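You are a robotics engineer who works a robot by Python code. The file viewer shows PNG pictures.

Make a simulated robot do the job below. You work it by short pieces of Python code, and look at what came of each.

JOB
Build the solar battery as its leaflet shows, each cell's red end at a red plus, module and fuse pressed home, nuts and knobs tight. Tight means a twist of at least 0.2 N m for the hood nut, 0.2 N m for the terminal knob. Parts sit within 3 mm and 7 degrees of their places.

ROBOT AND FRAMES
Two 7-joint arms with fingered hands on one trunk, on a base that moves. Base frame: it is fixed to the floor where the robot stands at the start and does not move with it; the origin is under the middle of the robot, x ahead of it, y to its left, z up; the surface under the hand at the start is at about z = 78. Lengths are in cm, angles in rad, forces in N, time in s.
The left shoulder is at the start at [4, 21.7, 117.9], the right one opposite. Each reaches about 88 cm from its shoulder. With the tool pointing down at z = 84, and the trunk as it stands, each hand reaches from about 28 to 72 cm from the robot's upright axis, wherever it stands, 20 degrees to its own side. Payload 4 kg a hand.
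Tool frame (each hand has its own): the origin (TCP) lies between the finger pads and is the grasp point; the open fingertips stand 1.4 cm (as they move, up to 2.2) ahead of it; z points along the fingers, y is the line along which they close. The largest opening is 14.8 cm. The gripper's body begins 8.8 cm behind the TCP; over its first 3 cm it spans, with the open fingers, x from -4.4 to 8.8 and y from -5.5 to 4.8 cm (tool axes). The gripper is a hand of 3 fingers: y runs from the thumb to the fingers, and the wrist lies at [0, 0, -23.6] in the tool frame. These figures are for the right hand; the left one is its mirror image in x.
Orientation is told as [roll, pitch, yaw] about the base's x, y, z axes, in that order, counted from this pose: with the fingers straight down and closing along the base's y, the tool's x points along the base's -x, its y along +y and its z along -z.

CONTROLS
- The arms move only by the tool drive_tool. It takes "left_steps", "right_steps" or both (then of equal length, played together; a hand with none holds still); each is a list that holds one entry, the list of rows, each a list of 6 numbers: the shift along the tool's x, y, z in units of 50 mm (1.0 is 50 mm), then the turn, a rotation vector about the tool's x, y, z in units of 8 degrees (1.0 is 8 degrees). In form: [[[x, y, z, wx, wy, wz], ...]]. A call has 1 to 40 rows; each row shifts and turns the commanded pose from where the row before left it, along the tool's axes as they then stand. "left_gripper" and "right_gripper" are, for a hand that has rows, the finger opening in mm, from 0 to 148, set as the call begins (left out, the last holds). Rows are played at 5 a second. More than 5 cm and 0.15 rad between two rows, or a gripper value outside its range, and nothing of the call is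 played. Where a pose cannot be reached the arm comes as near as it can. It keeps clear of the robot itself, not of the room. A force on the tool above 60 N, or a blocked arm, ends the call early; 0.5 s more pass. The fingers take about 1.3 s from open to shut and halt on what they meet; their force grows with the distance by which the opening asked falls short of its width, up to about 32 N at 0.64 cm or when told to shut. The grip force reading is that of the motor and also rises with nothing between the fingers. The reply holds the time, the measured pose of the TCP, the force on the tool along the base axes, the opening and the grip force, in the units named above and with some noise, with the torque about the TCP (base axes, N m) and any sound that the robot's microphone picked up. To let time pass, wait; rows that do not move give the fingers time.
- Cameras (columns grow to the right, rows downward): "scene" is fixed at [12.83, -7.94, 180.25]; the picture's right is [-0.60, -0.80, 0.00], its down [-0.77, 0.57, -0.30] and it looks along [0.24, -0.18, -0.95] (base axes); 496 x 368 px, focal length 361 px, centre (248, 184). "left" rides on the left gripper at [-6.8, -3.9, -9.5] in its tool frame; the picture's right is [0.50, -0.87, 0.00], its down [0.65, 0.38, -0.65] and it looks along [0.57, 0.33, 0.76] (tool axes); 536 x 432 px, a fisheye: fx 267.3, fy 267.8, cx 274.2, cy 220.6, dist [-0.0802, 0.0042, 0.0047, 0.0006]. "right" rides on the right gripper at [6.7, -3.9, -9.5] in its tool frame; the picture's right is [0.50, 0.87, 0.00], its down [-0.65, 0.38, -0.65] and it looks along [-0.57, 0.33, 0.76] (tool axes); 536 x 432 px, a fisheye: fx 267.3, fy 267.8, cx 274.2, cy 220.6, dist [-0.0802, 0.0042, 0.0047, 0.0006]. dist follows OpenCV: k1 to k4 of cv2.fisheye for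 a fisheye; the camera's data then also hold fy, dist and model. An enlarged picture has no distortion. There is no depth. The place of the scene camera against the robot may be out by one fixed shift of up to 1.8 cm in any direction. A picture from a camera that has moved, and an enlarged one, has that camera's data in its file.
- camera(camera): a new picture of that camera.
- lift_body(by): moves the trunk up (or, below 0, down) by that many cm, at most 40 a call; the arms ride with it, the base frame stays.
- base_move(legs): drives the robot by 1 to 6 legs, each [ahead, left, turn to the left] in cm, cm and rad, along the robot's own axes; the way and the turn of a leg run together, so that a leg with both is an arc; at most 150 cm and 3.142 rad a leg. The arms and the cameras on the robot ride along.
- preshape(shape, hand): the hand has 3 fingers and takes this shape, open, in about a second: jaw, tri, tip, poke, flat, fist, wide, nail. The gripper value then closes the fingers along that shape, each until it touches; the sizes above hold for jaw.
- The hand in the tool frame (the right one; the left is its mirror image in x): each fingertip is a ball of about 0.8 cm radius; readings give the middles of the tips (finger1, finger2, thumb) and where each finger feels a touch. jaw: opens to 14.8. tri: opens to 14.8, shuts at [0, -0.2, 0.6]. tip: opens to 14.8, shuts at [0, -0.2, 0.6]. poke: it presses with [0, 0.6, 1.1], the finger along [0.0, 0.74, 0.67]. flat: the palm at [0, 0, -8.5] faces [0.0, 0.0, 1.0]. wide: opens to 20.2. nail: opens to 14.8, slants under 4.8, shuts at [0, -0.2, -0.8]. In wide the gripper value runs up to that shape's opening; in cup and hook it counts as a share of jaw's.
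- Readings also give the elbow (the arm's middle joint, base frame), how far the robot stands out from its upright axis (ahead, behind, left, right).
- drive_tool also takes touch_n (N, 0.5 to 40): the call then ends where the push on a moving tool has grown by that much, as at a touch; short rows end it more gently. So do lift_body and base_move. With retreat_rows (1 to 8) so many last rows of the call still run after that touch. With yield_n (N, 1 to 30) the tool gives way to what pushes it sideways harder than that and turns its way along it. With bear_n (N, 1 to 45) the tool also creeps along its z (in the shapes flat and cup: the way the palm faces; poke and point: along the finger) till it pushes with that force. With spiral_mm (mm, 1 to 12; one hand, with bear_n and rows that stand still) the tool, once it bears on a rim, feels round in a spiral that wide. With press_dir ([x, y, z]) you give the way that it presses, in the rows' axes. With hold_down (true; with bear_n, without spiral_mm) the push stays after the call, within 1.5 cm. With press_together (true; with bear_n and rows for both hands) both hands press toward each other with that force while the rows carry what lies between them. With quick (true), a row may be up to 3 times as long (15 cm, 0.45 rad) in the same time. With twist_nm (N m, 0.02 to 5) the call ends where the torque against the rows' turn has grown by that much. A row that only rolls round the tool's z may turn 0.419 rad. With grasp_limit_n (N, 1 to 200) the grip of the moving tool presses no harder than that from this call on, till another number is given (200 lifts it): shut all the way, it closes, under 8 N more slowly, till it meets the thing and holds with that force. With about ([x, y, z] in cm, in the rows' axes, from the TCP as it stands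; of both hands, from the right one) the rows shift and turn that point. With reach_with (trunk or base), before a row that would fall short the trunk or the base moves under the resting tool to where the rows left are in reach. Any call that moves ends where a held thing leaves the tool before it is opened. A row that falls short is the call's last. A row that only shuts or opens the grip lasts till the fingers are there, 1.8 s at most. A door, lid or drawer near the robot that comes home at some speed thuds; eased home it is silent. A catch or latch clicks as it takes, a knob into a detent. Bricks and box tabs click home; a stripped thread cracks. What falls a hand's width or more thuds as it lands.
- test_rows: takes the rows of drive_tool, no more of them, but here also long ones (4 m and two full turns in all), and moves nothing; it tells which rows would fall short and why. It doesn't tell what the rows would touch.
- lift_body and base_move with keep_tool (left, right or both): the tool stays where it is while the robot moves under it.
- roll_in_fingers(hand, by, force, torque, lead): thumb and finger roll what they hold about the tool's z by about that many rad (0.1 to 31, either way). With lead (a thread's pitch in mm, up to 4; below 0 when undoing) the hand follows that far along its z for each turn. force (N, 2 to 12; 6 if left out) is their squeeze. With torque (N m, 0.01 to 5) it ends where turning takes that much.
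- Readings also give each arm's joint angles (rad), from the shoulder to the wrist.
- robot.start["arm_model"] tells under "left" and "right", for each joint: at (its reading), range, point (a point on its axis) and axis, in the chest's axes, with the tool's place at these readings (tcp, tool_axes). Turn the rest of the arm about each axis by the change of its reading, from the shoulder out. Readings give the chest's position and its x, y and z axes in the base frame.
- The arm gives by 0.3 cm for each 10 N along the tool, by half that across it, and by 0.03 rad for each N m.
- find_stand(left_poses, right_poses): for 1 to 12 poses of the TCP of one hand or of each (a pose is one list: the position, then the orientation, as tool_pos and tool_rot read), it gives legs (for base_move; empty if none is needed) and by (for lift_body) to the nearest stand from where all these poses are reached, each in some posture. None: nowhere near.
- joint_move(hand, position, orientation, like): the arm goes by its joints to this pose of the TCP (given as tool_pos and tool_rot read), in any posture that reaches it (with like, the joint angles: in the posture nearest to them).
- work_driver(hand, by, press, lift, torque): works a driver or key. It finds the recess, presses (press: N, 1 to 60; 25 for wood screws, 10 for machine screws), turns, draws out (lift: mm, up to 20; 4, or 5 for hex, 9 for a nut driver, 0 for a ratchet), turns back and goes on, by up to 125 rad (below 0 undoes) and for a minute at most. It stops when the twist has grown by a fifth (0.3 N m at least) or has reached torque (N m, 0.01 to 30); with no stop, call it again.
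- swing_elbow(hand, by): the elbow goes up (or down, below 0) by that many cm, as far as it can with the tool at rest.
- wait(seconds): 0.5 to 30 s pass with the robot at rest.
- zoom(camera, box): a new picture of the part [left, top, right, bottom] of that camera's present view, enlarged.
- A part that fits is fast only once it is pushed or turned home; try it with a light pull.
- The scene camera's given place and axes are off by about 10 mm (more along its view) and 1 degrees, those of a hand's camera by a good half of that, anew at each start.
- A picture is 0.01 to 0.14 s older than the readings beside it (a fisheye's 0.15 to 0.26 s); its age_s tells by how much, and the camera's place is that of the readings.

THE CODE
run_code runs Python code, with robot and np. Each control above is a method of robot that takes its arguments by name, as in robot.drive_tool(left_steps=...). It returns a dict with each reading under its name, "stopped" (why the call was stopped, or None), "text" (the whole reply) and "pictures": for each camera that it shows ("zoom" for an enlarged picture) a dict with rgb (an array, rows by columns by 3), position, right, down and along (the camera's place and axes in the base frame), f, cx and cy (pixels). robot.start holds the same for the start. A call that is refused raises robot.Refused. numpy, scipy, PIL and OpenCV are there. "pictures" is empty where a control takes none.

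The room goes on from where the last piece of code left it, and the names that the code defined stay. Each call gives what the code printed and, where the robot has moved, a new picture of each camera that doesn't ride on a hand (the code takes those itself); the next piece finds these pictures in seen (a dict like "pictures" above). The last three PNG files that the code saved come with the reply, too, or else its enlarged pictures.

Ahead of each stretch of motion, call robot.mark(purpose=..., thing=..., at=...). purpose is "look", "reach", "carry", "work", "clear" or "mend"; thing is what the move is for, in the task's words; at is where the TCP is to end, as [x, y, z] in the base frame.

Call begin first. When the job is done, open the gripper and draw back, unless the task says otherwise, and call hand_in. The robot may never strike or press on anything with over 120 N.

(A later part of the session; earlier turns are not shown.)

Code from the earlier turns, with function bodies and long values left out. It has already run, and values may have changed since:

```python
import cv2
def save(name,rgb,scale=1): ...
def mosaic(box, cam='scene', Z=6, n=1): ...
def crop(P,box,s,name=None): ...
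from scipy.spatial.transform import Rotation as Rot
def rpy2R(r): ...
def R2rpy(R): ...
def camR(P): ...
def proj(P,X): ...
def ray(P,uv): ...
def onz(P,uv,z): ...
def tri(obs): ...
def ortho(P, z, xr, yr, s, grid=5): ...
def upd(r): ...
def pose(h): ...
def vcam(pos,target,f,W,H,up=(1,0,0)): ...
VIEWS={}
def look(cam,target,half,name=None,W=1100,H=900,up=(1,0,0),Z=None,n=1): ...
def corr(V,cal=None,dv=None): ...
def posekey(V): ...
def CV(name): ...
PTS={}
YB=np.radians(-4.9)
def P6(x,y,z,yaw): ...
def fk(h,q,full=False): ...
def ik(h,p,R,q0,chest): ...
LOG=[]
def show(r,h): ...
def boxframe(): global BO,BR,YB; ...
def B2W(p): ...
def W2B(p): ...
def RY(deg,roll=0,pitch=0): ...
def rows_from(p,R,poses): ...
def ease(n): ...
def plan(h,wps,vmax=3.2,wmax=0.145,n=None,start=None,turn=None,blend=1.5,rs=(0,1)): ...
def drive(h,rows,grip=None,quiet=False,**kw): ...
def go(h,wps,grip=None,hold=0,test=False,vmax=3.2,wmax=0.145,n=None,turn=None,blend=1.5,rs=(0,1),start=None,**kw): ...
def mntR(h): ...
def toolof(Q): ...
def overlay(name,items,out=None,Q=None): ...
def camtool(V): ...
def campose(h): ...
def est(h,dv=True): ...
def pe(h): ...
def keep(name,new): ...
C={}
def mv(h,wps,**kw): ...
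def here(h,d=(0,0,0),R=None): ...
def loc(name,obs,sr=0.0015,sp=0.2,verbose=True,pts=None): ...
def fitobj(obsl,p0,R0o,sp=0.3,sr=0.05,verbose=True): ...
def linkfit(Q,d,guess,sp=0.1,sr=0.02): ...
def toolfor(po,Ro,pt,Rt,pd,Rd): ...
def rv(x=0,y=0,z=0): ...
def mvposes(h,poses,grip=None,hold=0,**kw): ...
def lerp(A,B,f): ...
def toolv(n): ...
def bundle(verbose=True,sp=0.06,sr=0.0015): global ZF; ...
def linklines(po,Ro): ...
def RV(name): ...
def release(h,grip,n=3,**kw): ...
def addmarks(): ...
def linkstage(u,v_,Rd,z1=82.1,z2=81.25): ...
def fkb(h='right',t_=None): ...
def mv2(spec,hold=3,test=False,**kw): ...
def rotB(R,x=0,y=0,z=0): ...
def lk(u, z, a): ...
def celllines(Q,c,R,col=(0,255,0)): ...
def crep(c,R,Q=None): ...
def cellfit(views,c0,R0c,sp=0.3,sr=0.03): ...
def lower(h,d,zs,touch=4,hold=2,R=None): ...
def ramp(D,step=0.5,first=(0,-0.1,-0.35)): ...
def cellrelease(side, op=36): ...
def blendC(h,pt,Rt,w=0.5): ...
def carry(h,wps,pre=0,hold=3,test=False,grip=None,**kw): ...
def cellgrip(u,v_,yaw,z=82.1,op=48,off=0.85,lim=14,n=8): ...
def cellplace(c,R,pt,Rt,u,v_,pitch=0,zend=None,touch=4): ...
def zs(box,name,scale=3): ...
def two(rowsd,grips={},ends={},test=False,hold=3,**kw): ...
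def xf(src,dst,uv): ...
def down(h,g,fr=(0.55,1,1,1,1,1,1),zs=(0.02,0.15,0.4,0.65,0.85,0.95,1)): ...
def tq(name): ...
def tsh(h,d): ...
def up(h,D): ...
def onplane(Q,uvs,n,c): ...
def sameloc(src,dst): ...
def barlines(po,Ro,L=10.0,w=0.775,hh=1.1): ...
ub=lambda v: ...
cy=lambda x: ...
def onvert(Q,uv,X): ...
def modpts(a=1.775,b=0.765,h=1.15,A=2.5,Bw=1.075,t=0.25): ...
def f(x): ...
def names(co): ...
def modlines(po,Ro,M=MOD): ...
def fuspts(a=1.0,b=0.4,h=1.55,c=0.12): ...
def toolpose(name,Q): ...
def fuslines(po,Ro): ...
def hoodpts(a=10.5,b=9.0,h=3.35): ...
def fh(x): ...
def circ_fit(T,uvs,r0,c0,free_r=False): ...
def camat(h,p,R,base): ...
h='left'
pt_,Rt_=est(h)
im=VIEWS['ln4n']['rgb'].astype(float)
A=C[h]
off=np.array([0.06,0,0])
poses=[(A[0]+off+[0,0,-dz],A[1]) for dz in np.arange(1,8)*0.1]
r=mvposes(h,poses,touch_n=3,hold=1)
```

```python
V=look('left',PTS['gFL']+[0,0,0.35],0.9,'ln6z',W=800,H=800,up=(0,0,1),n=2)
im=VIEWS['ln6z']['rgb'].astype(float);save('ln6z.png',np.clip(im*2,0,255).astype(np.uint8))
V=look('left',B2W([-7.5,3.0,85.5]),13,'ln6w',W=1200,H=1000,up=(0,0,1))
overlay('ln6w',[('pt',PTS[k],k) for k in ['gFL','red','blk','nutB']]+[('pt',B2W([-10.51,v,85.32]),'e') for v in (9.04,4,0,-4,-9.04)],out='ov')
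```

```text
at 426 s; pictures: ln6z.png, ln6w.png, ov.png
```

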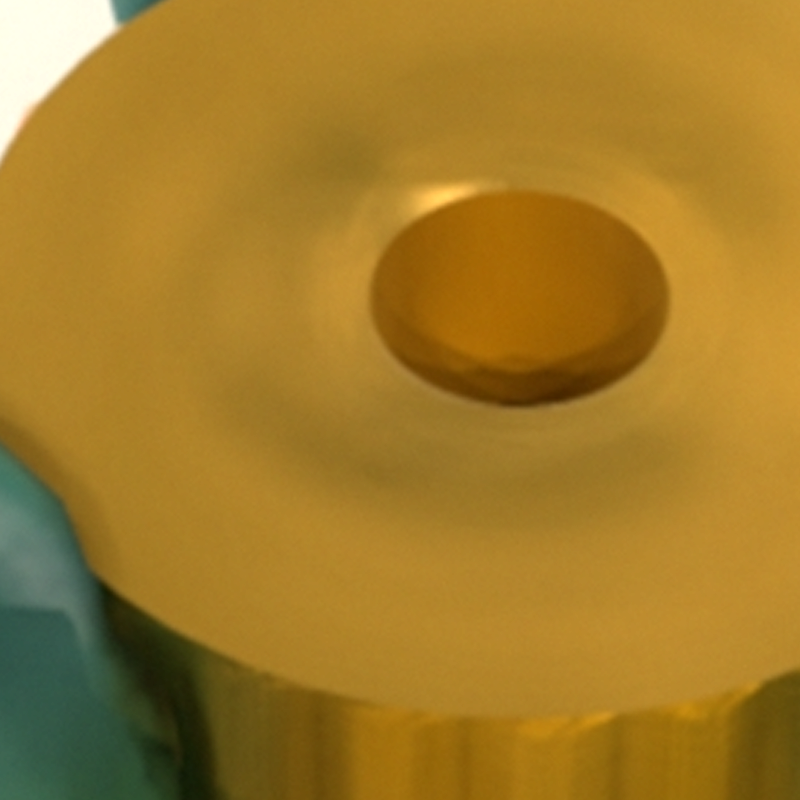

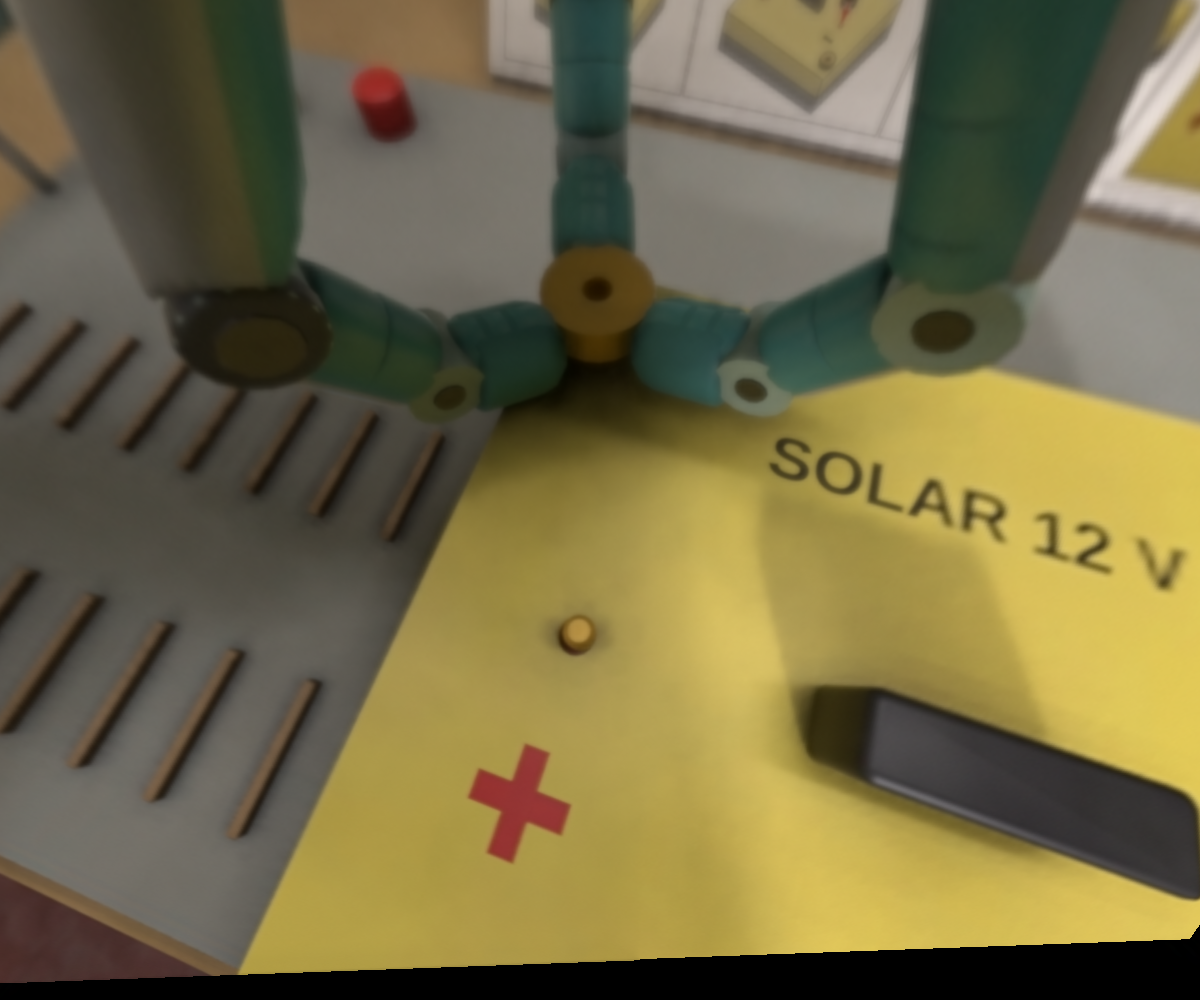

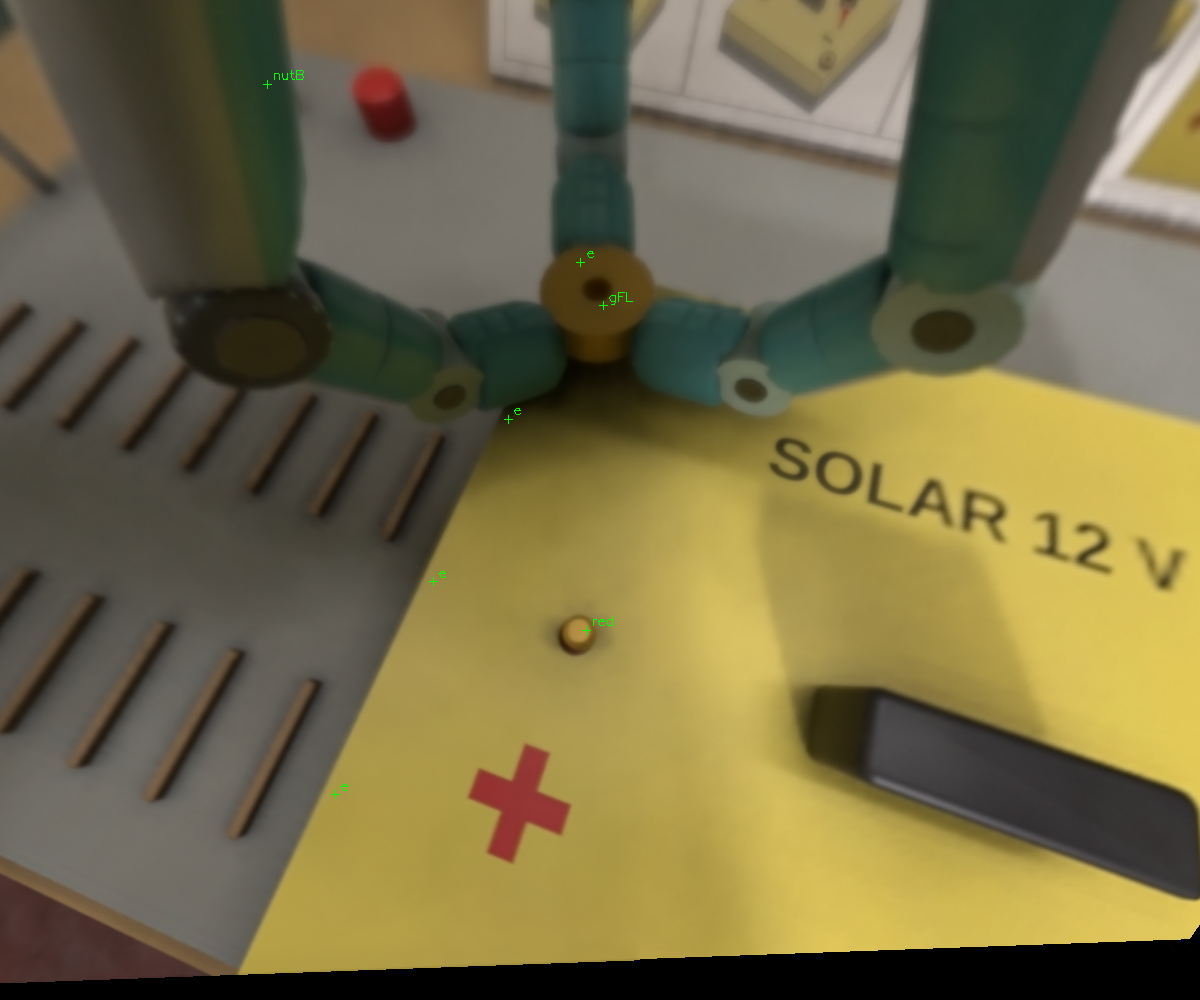

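```python
robot.mark(purpose='work',thing='hood nut',at=(C[h][0]-[0,0,0.3]).tolist())
r=upd(robot.roll_in_fingers(hand='left',by=7.0,lead=1.0,torque=0.3,force=6));LOG.append(r['text'])
print(r['text'])
C[h]=est(h,dv=False);print(W2B(C[h][0]),np.degrees(R2rpy(C[h][1])-[0,0,YB]))
V=look('left',PTS['gFL']+[0,0,0.0],3.2,'ln7',W=1100,H=1000,up=(0,0,1))
```

```text
time_s: 445.6
left_tool_pos: [54.82, -13.42, 85.7]
left_tool_rot: [-0.003, 0.001, 0.076]
left_force: [0.6, 0.5, -0.8]
left_mean force: [-0.41, 0.16, 0.3]
left_wrist_torque: [-0.03, -0.01, -0.01]
left_opening: 3.11
left_finger_force: 0.1
left_shape: nail
left_fingertips: [[-2.02, 1.24, -0.76], [2.1, 1.24, -0.79], [0.0, -2.3, -0.81]]
left_joint angles: [1.639, 0.138, -1.951, 1.491, -1.878, 1.424, -0.586]
left_elbow: [44.92, 11.17, 118.91]
right_tool_pos: [48.96, -50.44, 92.85]
right_tool_rot: [-0.005, 0.002, 1.661]
right_force: [-0.1, -0.6, 0.7]
right_mean force: [-0.1, 0.07, 0.07]
right_wrist_torque: [0.02, 0.01, -0.02]
right_opening: 3.2
right_finger_force: 0.0
right_shape: jaw
right_fingertips: [[2.01, 1.17, 0.65], [-2.12, 1.07, 0.57], [0.01, -2.42, 0.62]]
right_joint angles: [1.73, 1.161, -1.81, 1.904, -2.093, 1.752, 0.108]
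right_elbow: [26.07, -66.41, 119.72]
trunk travel left (down, up): [-34.8, 15.8]
robot x, y, heading: [4.0, -12.7, 0.009]
stands out: [60.1, 27.6, 30.7, 61.4]
chest position: [5.15, -13.11, 117.74]
chest axes: [[1.0, 0.0045, -0.0045], [-0.0045, 1.0, 0.0018], [0.0045, -0.0018, 1.0]]
fingers rolled: 6.999
strokes: 3
[-9.308  6.911 85.637] [-0.136  0.055  9.026]
at 446 s; pictures: scene, ln7.png
```

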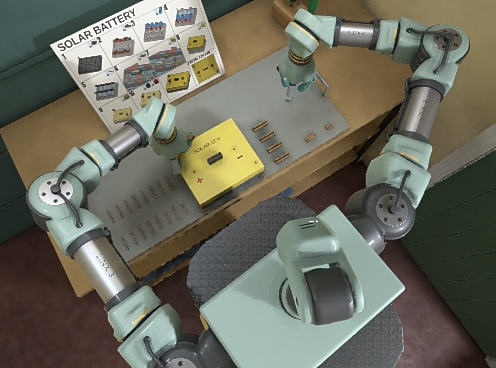

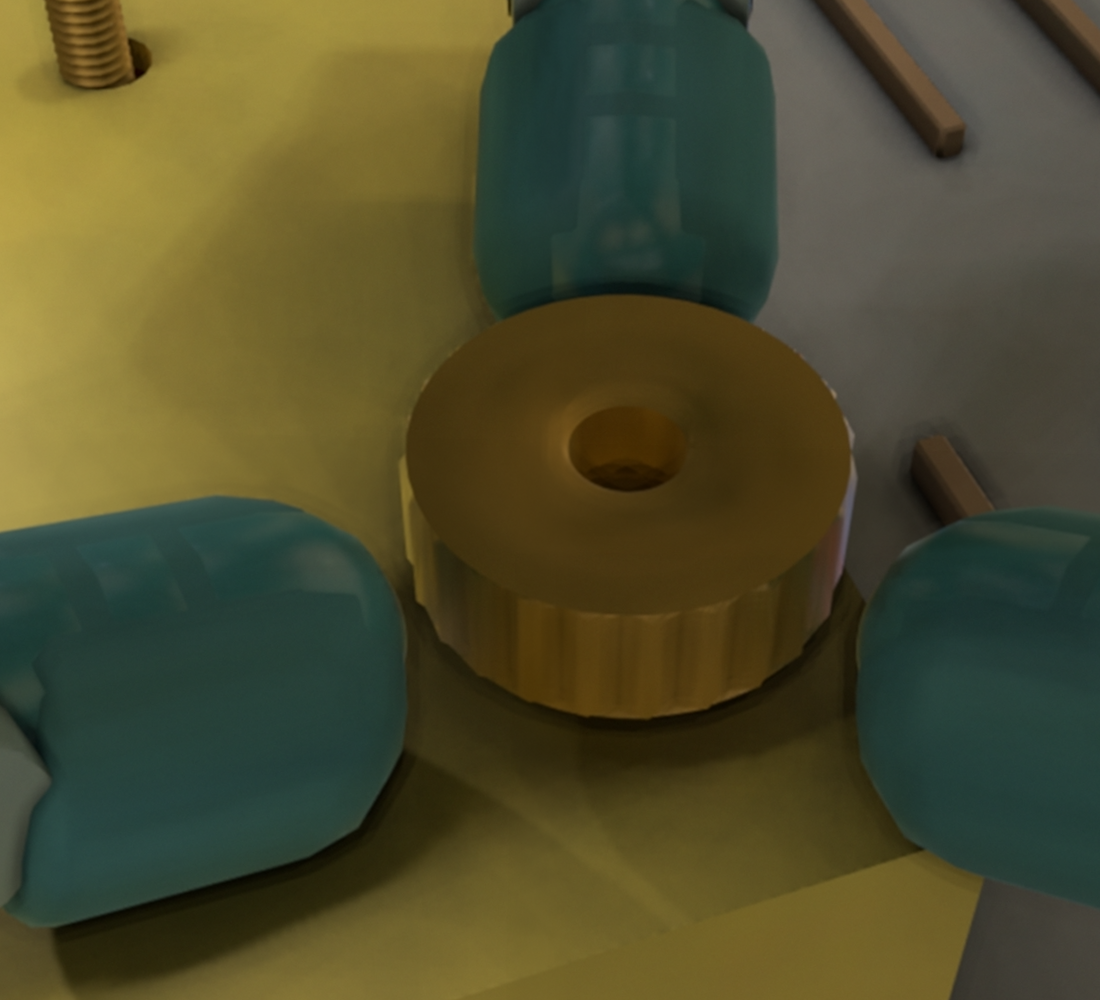

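```python
for nm,rim,hc in [('ln6',[(376,422),(819,420),(598,583)],(596,418)),('ln7',[(406,452),(850,450),(630,613),(628,294)],(628,448))]:
    T=camtool(VIEWS[nm]);c,res=circ_fit(T,rim,1.265,[0,0,-1.0]);print(nm,c,res,onz(T,[hc],c[2]))
r=upd(robot.roll_in_fingers(hand='left',by=25.0,lead=1.0,torque=0.3,force=6));LOG.append(r['text'])
print('\n'.join(l for l in r['text'].split('\n') if not l.startswith('right')))
C[h]=est(h,dv=False);print(W2B(C[h][0]),np.degrees(R2rpy(C[h][1])-[0,0,YB]))
V=look('left',PTS['gFL']+[0,0,0.0],3.2,'ln8',W=1100,H=1000,up=(0,0,1))
```

```text
ln6 [ 0.147 -0.13  -1.202] [0. 0. 0.] [[ 0.116 -0.157 -1.202]]
ln7 [ 0.081 -0.123 -1.14 ] [ 0.  0. -0. -0.] [[ 0.036 -0.147 -1.14 ]]
time_s: 507.4
left_tool_pos: [55.01, -13.42, 85.28]
left_tool_rot: [-0.008, 0.005, -2.024]
left_force: [-0.5, 0.4, 0.8]
left_mean force: [-0.33, -0.03, 0.58]
left_wrist_torque: [0.02, -0.01, -0.02]
left_opening: 3.16
left_finger_force: 0.1
left_shape: nail
left_fingertips: [[-1.96, 1.15, -0.9], [1.92, 1.07, -0.97], [0.0, -2.3, -0.81]]
left_touch: [-, [1.8, 1.07, -0.01], -]
left_joint angles: [1.726, 0.08, -2.11, 1.471, -1.693, 1.269, -2.662]
left_elbow: [44.82, 9.44, 121.98]
trunk travel left (down, up): [-34.8, 15.8]
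robot x, y, heading: [4.0, -12.69, 0.009]
stands out: [57.2, 27.6, 28.9, 61.4]
chest position: [5.15, -13.11, 117.74]
chest axes: [[1.0, 0.0045, -0.0045], [-0.0045, 1.0, 0.0019], [0.0045, -0.0019, 1.0]]
fingers rolled: 17.802
strokes: 7
[-9.325  7.026 85.243] [  -0.462    0.35  -111.231]
at 507 s; pictures: scene, ln8.png
```

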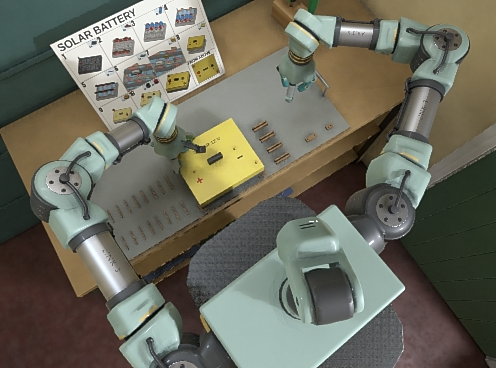

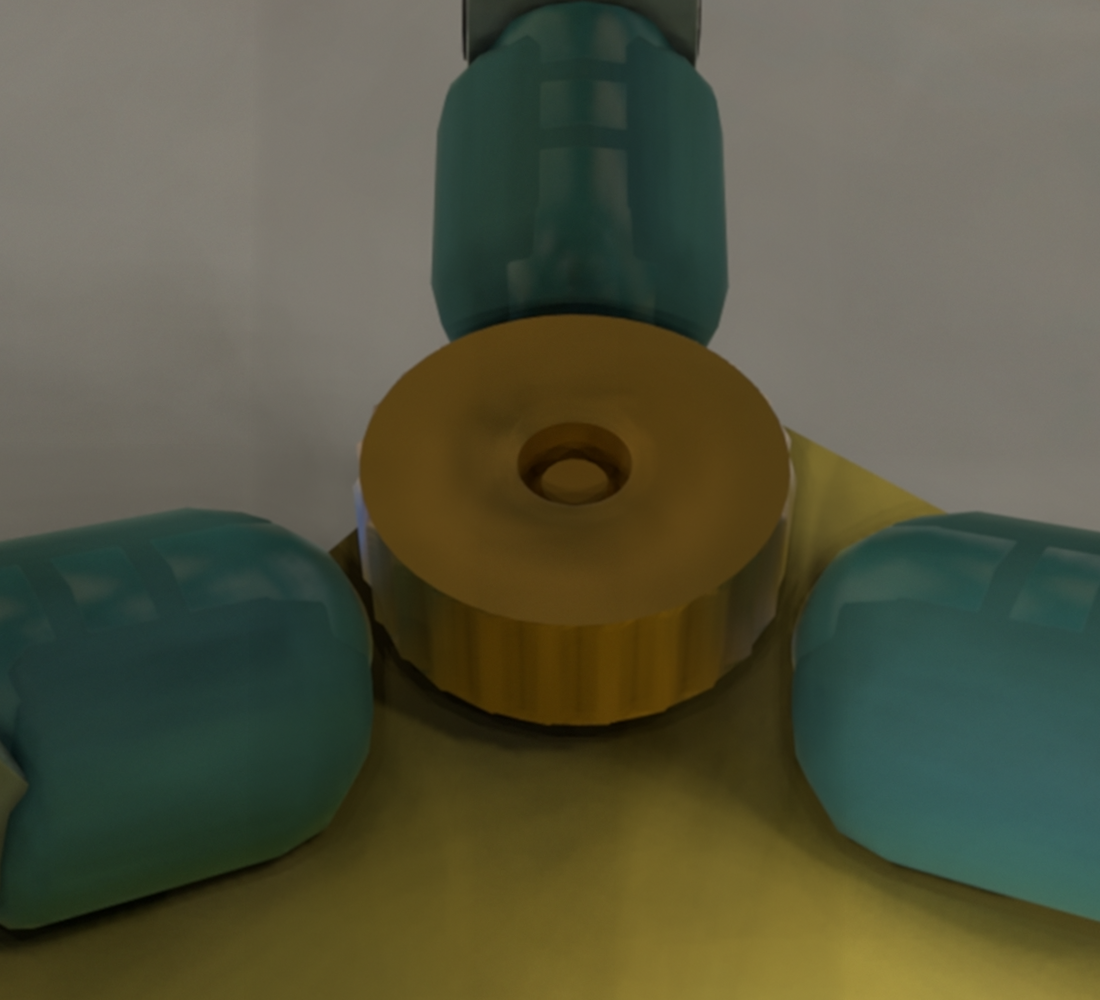

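```python
print(r['stopped'],[k for k in r if k not in robot.start])
print(r['text'][-400:])
T=camtool(VIEWS['ln8']);c,res=circ_fit(T,[(361,470),(790,468),(576,625),(575,314)],1.265,[0,0,-1.0]);print(c,res)
# post tip depth under the nut's top
o=T['position'];d=ray(T,(574,483))[0];t=((c[:2]-o[:2])@d[:2])/(d[:2]@d[:2]);hc=onz(T,[(575,463)],c[2])[0];t2=((hc[:2]-o[:2])@d[:2])/(d[:2]@d[:2]);print(o+d*t2,hc)
V=look('right',PTS['gFL']+[0,0,0.0],5,'rn8',W=1000,H=800,up=(0,0,1))
V=look('scene',PTS['gFL'],6,'sn8',W=1000,H=800,up=tuple(BR@[0,1,0]))
```

```text
None ['left_mean force', 'left_touch', 'right_mean force', 'fingers rolled', 'strokes']
2.42, 0.62]]
right_joint angles: [1.73, 1.161, -1.81, 1.904, -2.093, 1.752, 0.108]
right_elbow: [26.07, -66.41, 119.72]
trunk travel left (down, up): [-34.8, 15.8]
robot x, y, heading: [4.0, -12.69, 0.009]
stands out: [57.2, 27.6, 28.9, 61.4]
chest position: [5.15, -13.11, 117.74]
chest axes: [[1.0, 0.0045, -0.0045], [-0.0045, 1.0, 0.0019], [0.0045, -0.0019, 1.0]]
fingers rolled: 17.802
strokes: 7
[ 0.03  -0.207 -1.212] [-0.005 -0.005  0.005  0.005]
[-0.005 -0.235 -1.041] [-0.007 -0.232 -1.212]
at 507 s; pictures: rn8.png, sn8.png
```

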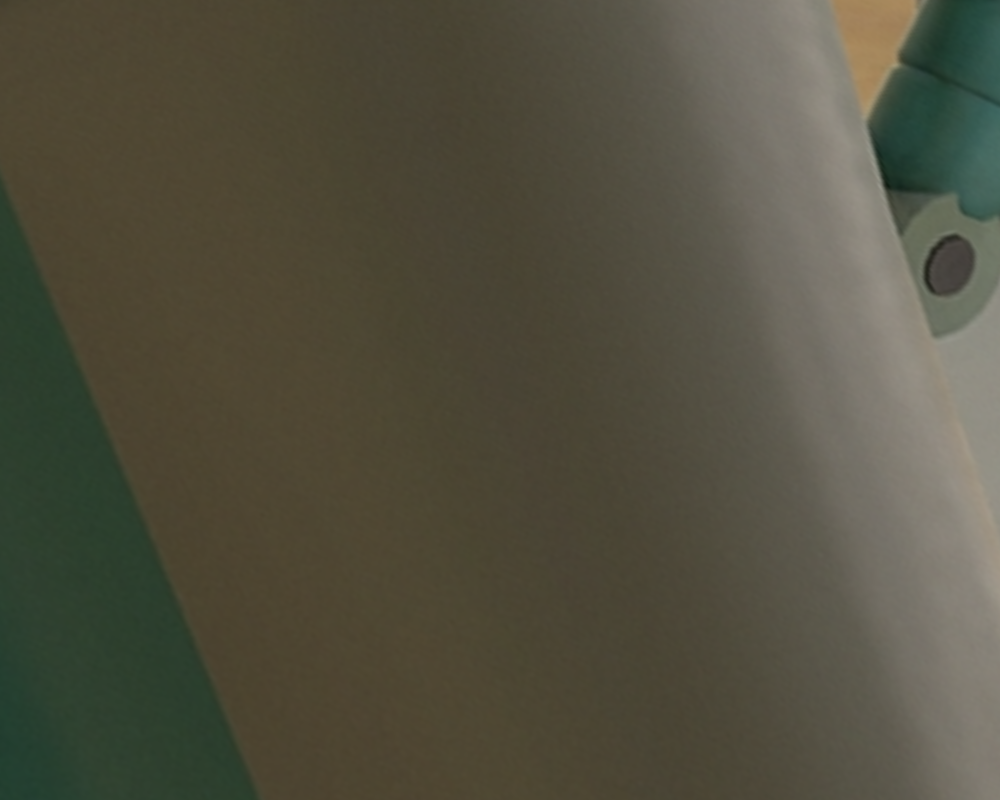

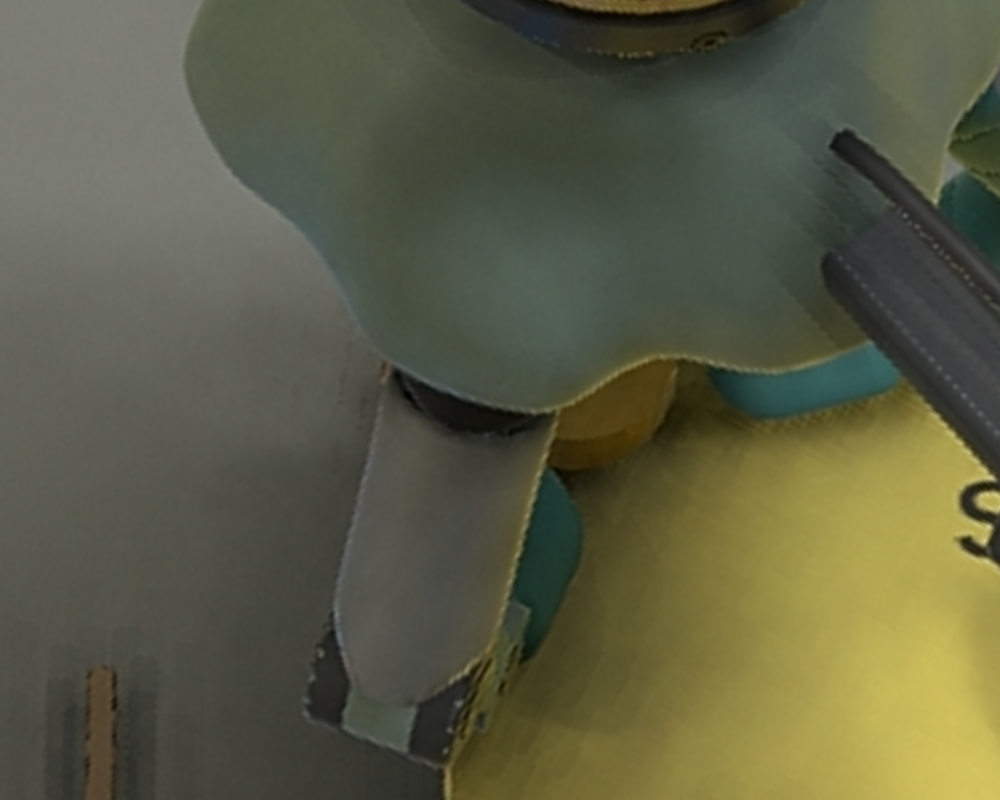

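```python
def spin(a,vmax=0.41,ramp=(0.35,0.7)):
    "pure roll rows about tool z, total angle a (rad, + = tighten)"
    s=np.sign(a);a=abs(a);n=1
    while True:
        w=np.ones(n)
        for i,f in enumerate(ramp):
            if i<n: w[i]=min(w[i],f);w[n-1-i]=min(w[n-1-i],f)
        if w.sum()*vmax>=a: break
        n+=1
    w=w/w.sum()*a
    return [[0,0,0,0,0,float(s*x/np.radians(8))] for x in w]
def Rz(a): return Rot.from_rotvec([0,0,a]).as_matrix()
def yawof(R): return np.degrees(R2rpy(R)[2]-YB)
def brief(r): print('\n'.join(l for l in r['text'].split('\n') if not l.startswith(('right','chest','trunk','stands','robot x','left_elbow','left_shape'))))
g=(B2W([-9.24,6.93,85.44]),RY(-111))
rows=rows_from(*C[h],[g])+spin(-np.radians(231))
end=(g[0],RY(120))
r=two({h:rows},ends={h:end},hold=1)
r=mvposes(h,[C[h]]*3,grip=0,grasp_limit_n=18)
brief(r)
```

```text
t=510.8 left pos [54.9, -13.59, 85.44] rot [ -0.11   0.11 115.34] F [-0.1, -0.2, -0.1] T [0.01, -0.01, 0.02] open 3.15 grip 0.2 stopped: None
   C [-9.24  6.93 85.44] meas [-9.14  7.   85.31] rpy [ -0.11   0.08 120.09] tips [[-2.13, 1.2, -0.85], [2.05, 1.19, -0.84], [0.01, -2.44, -0.79]] q [1.585, 0.152, -1.874, 1.487, -1.976, 1.506, 1.33]
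t=512.1 left pos [54.86, -13.61, 85.23] rot [ -0.11   0.   115.16] F [-1.3, -0.9, 0.0] T [-0.01, 0.04, -0.01] open 2.2 grip 12.6 stopped: None
   >> left_mean force: [-0.71, -0.19, 0.33]
   >> left_touch: [[-1.04, 0.79, -0.91], [1.1, 0.49, -0.91], [-0.1, -1.2, -0.85]]
   >> right_mean force: [-0.12, 0.12, 0.12]
   C [-9.24  6.93 85.44] meas [-9.2  6.9 85.3] rpy [ -0.08  -0.03 119.92] tips [[-1.54, 0.9, -0.97], [1.49, 0.99, -0.97], [0.0, -1.82, -0.86]]
time_s: 512.1
left_tool_pos: [54.86, -13.61, 85.23]
left_tool_rot: [-0.002, 0.0, 2.01]
left_force: [-1.3, -0.9, 0.0]
left_mean force: [-0.71, -0.19, 0.33]
left_wrist_torque: [-0.01, 0.04, -0.01]
left_opening: 2.2
left_finger_force: 12.6
left_fingertips: [[-1.54, 0.9, -0.97], [1.49, 0.99, -0.97], [0.0, -1.82, -0.86]]
left_touch: [[-1.04, 0.79, -0.91], [1.1, 0.49, -0.91], [-0.1, -1.2, -0.85]]
left_joint angles: [1.583, 0.15, -1.874, 1.487, -1.976, 1.506, 1.328]
left joints allow a turn about the tool's z of: [4.363, -2.094]
at 512 s; pictures: scene
```

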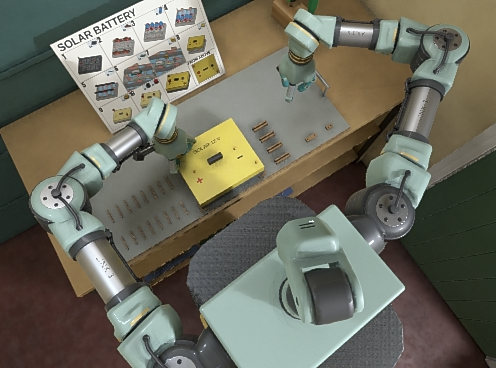

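```python
rows=spin(3.7,vmax=0.13,ramp=(0.5,))
y0=yawof(C[h][1])
r=two({h:rows},ends={h:(C[h][0],C[h][1]@Rz(3.7))},hold=0,twist_nm=0.27)
brief(r);print('turned',y0-yawof(C[h][1]))
V=look('left',PTS['gFL']+[0,0,0.0],3.2,'ln9',W=1100,H=1000,up=(0,0,1))
```

```text
t=517.0 left pos [54.86, -13.37, 85.35] rot [ 0.11  0.06 -9.22] F [-0.3, 0.1, 0.2] T [0.0, 0.04, 0.23] open 2.11 grip 17.9 stopped: stopped in row 19 (left hand): the torque grew by the amount asked; the commanded pose is now the measured one
   C [-9.29  6.87 85.26] meas [-9.29  6.87 85.26] rpy [ 0.09  0.07 -4.5 ] tips [[-1.53, 0.96, -0.95], [1.51, 0.71, -0.85], [-0.01, -1.89, -0.83]] q [1.682, 0.113, -2.032, 1.489, -1.791, 1.34, -0.799]
   >> left_touch: [[-1.26, 0.61, -0.89], [1.09, 0.62, -0.91], [-0.06, -1.32, -0.84]]
time_s: 517.0
left_tool_pos: [54.86, -13.37, 85.35]
left_tool_rot: [0.002, 0.001, -0.161]
left_force: [-0.3, 0.1, 0.2]
left_wrist_torque: [0.0, 0.04, 0.23]
left_opening: 2.11
left_finger_force: 17.9
left_fingertips: [[-1.53, 0.96, -0.95], [1.51, 0.71, -0.85], [-0.01, -1.89, -0.83]]
left_touch: [[-1.26, 0.61, -0.89], [1.09, 0.62, -0.91], [-0.06, -1.32, -0.84]]
left_joint angles: [1.682, 0.113, -2.032, 1.489, -1.791, 1.34, -0.799]
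left joints allow a turn about the tool's z of: [2.094, -4.363]
stopped in row 19 (left hand): the torque grew by the amount asked; the commanded pose is now the measured one
turned 124.4975662016153
at 517 s; pictures: scene, ln9.png
```

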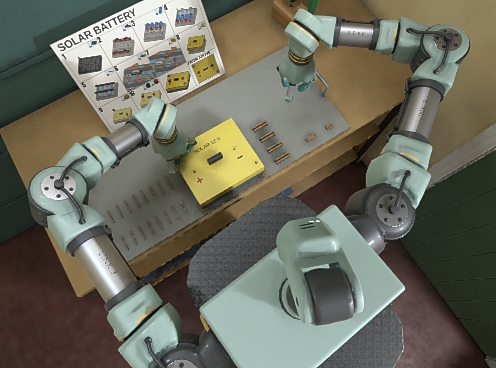

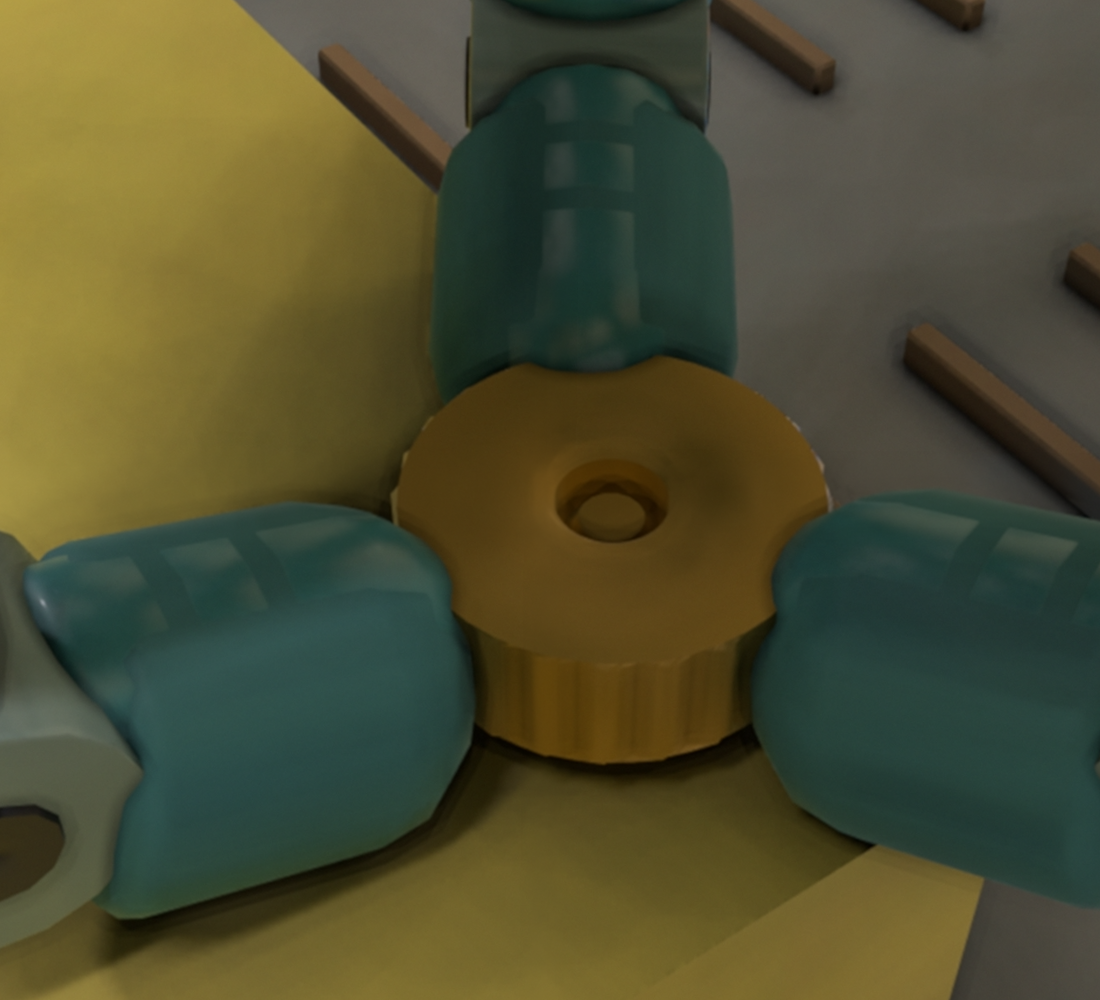

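```python
rows=spin(0.14,vmax=0.025,ramp=())
y0=yawof(C[h][1])
r=two({h:rows},ends={h:(C[h][0],C[h][1]@Rz(0.14))},hold=0,twist_nm=0.1)
brief(r);print('turned',y0-yawof(C[h][1]))
```

```text
t=518.8 left pos [54.85, -13.38, 85.37] rot [  0.11   0.06 -17.07] F [-0.9, 1.5, 0.3] T [-0.01, 0.0, 0.11] open 2.06 grip 17.7 stopped: None
   C [-9.29  6.87 85.26] meas [-9.28  6.9  85.35] rpy [  0.06   0.06 -12.41] tips [[-1.81, 0.42, -0.9], [1.15, 1.15, -0.97], [-0.01, -1.89, -0.83]] q [1.688, 0.11, -2.039, 1.487, -1.78, 1.335, -0.937]
   >> left_touch: [[-1.33, 0.18, -0.94], [0.88, 0.94, -1.04], [-0.1, -1.34, -0.83]]
time_s: 518.8
left_tool_pos: [54.85, -13.38, 85.37]
left_tool_rot: [0.002, 0.001, -0.298]
left_force: [-0.9, 1.5, 0.3]
left_wrist_torque: [-0.01, 0.0, 0.11]
left_opening: 2.06
left_finger_force: 17.7
left_fingertips: [[-1.81, 0.42, -0.9], [1.15, 1.15, -0.97], [-0.01, -1.89, -0.83]]
left_touch: [[-1.33, 0.18, -0.94], [0.88, 0.94, -1.04], [-0.1, -1.34, -0.83]]
left_joint angles: [1.688, 0.11, -2.039, 1.487, -1.78, 1.335, -0.937]
left joints allow a turn about the tool's z of: [1.92, -4.363]
turned 8.021407880909624
at 519 s; pictures: scene
```

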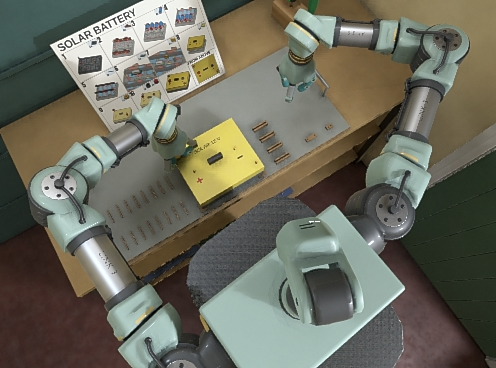

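```python
print(r['text'])
V=look('left',PTS['gFL']+[0,0,0.0],3.2,'ln10',W=1100,H=1000,up=(0,0,1))
rr=robot.camera(camera='left');save('lraw.png',rr['pictures']['left']['rgb']);print(rr.keys())
```

```text
time_s: 518.8
left_tool_pos: [54.85, -13.38, 85.37]
left_tool_rot: [0.002, 0.001, -0.298]
left_force: [-0.9, 1.5, 0.3]
left_wrist_torque: [-0.01, 0.0, 0.11]
left_opening: 2.06
left_finger_force: 17.7
left_shape: nail
left_fingertips: [[-1.81, 0.42, -0.9], [1.15, 1.15, -0.97], [-0.01, -1.89, -0.83]]
left_touch: [[-1.33, 0.18, -0.94], [0.88, 0.94, -1.04], [-0.1, -1.34, -0.83]]
left_joint angles: [1.688, 0.11, -2.039, 1.487, -1.78, 1.335, -0.937]
left_elbow: [44.97, 10.58, 120.59]
right_tool_pos: [48.96, -50.43, 92.85]
right_tool_rot: [-0.005, 0.002, 1.661]
right_force: [-0.7, 0.5, 1.0]
right_wrist_torque: [0.04, -0.01, 0.0]
right_opening: 3.2
right_finger_force: 0.0
right_shape: jaw
right_fingertips: [[2.01, 1.17, 0.65], [-2.12, 1.07, 0.57], [0.01, -2.42, 0.62]]
right_joint angles: [1.73, 1.161, -1.81, 1.904, -2.093, 1.752, 0.108]
right_elbow: [26.07, -66.41, 119.72]
left joints allow a turn about the tool's z of: [1.92, -4.363]
trunk travel left (down, up): [-34.8, 15.7]
robot x, y, heading: [4.0, -12.69, 0.009]
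stands out: [58.2, 27.6, 29.9, 61.4]
chest position: [5.15, -13.07, 117.74]
chest axes: [[1.0, 0.0044, -0.0045], [-0.0044, 1.0, 0.0015], [0.0045, -0.0015, 1.0]]
dict_keys(['stopped', 'text', 'taken', 'pictures'])
at 519 s; pictures: ln10.png, lraw.png
```

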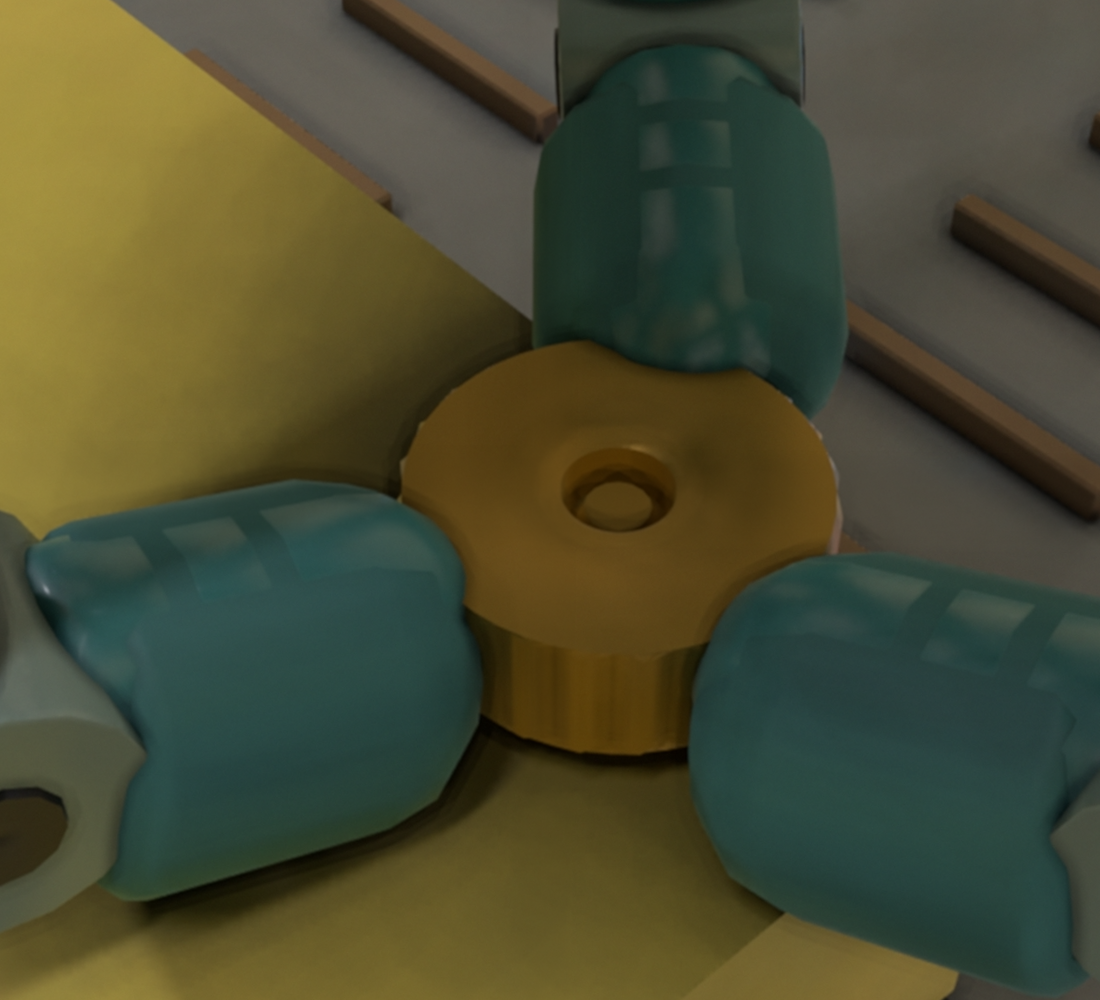

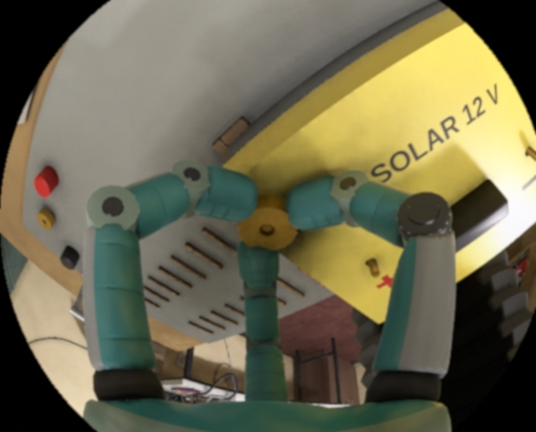

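```python
y0=yawof(C[h][1])
r=upd(robot.roll_in_fingers(hand='left',by=1.5,lead=1.0,torque=0.3,force=12));LOG.append(r['text'])
brief(r);print(r['stopped'])
C[h]=est(h,dv=False);print(W2B(C[h][0]),np.degrees(R2rpy(C[h][1])-[0,0,YB]),y0)
V=look('left',PTS['gFL']+[0,0,0.0],3.2,'ln11',W=1100,H=1000,up=(0,0,1))
```

```text
time_s: 526.7
left_tool_pos: [54.98, -13.41, 85.47]
left_tool_rot: [-0.002, 0.01, -1.817]
left_force: [0.5, 0.1, 0.4]
left_mean force: [0.19, -0.82, 0.47]
left_wrist_torque: [-0.02, 0.0, 0.0]
left_opening: 3.15
left_finger_force: 0.1
left_fingertips: [[-1.92, 1.04, -0.75], [2.06, 1.13, -0.86], [0.05, -2.43, -0.91]]
left_joint angles: [1.726, 0.084, -2.103, 1.478, -1.703, 1.274, -2.447]
fingers rolled: 1.501
strokes: 2
None
[-9.257  7.027 85.527] [ -0.146   0.512 -99.315] -12.518974082524942
at 527 s; pictures: scene, ln11.png
```

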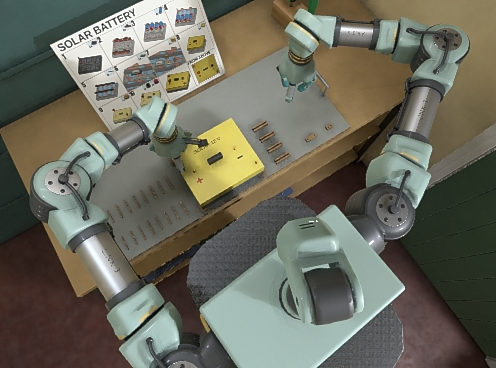

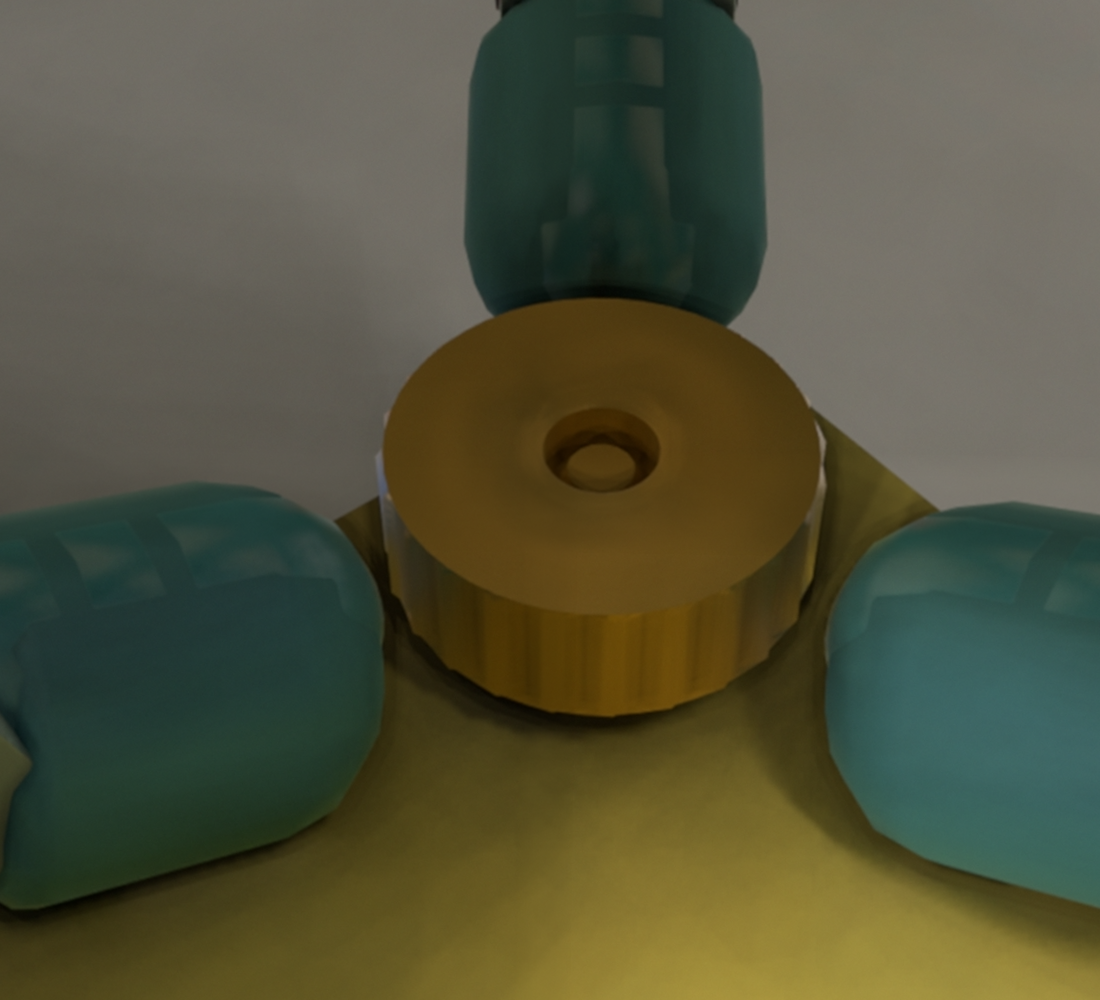

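```python
ims=[];prof={}
for nm,c in [('ln8',(575,463)),('ln9',(612,500)),('ln10',(619,490)),('ln11',(601,450))]:
    V=VIEWS[nm];im=V['rgb'].astype(np.float32);T=camtool(V)
    s=T['f']/np.linalg.norm(onz(T,[c],-1.1)[0]-T['position'])
    M=np.array([[s/700,0,c[0]-300*s/700],[0,s/700,c[1]-300*s/700]])
    cr=cv2.warpAffine(im,M,(600,600),flags=cv2.INTER_CUBIC|cv2.WARP_INVERSE_MAP)
    cr=np.clip(cr*170/np.percentile(cr[...,0],90),0,255).astype(np.uint8);cv2.putText(cr,nm,(10,30),0,1,(255,255,255),2)
    for y in range(100,500,50): cv2.line(cr,(0,y),(15,y),(255,255,255),1)
    ims.append(cr);prof[nm]=cr[:,285:315,0].mean(1)
    g=np.gradient(cv2.GaussianBlur(prof[nm][:,None],(1,0),0,sigmaY=2)[:,0]) if False else np.gradient(np.convolve(prof[nm],np.ones(5)/5,'same'))
    pk=[i for i in range(90,520) if abs(g[i])==np.abs(g[i-8:i+9]).max() and abs(g[i])>0.5]
    print(nm,round(s,1),[(i,round(g[i],1)) for i in pk])
save('cmp.png',np.vstack([np.hstack(ims[:2]),np.hstack(ims[2:])]))
```

```text
ln8 167.9 [(102, np.float64(-0.5)), (127, np.float64(-2.1)), (209, np.float64(-1.4)), (239, np.float64(-3.6)), (281, np.float64(6.5)), (419, np.float64(-2.0)), (474, np.float64(3.7)), (515, np.float64(0.7))]
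ln9 170.9 [(127, np.float64(-0.9)), (195, np.float64(-1.6)), (224, np.float64(-3.2)), (269, np.float64(4.4)), (413, np.float64(-1.3)), (474, np.float64(6.8)), (503, np.float64(-0.5))]
ln10 172.6 [(109, np.float64(0.5)), (128, np.float64(-1.8)), (192, np.float64(-1.6)), (220, np.float64(-3.0)), (265, np.float64(4.8)), (412, np.float64(-1.6)), (472, np.float64(5.1))]
ln11 173.6 [(129, np.float64(-2.1)), (197, np.float64(-1.2)), (229, np.float64(-3.1)), (274, np.float64(5.6)), (412, np.float64(-1.8)), (471, np.float64(4.3)), (513, np.float64(0.7))]
at 527 s; pictures: cmp.png
```

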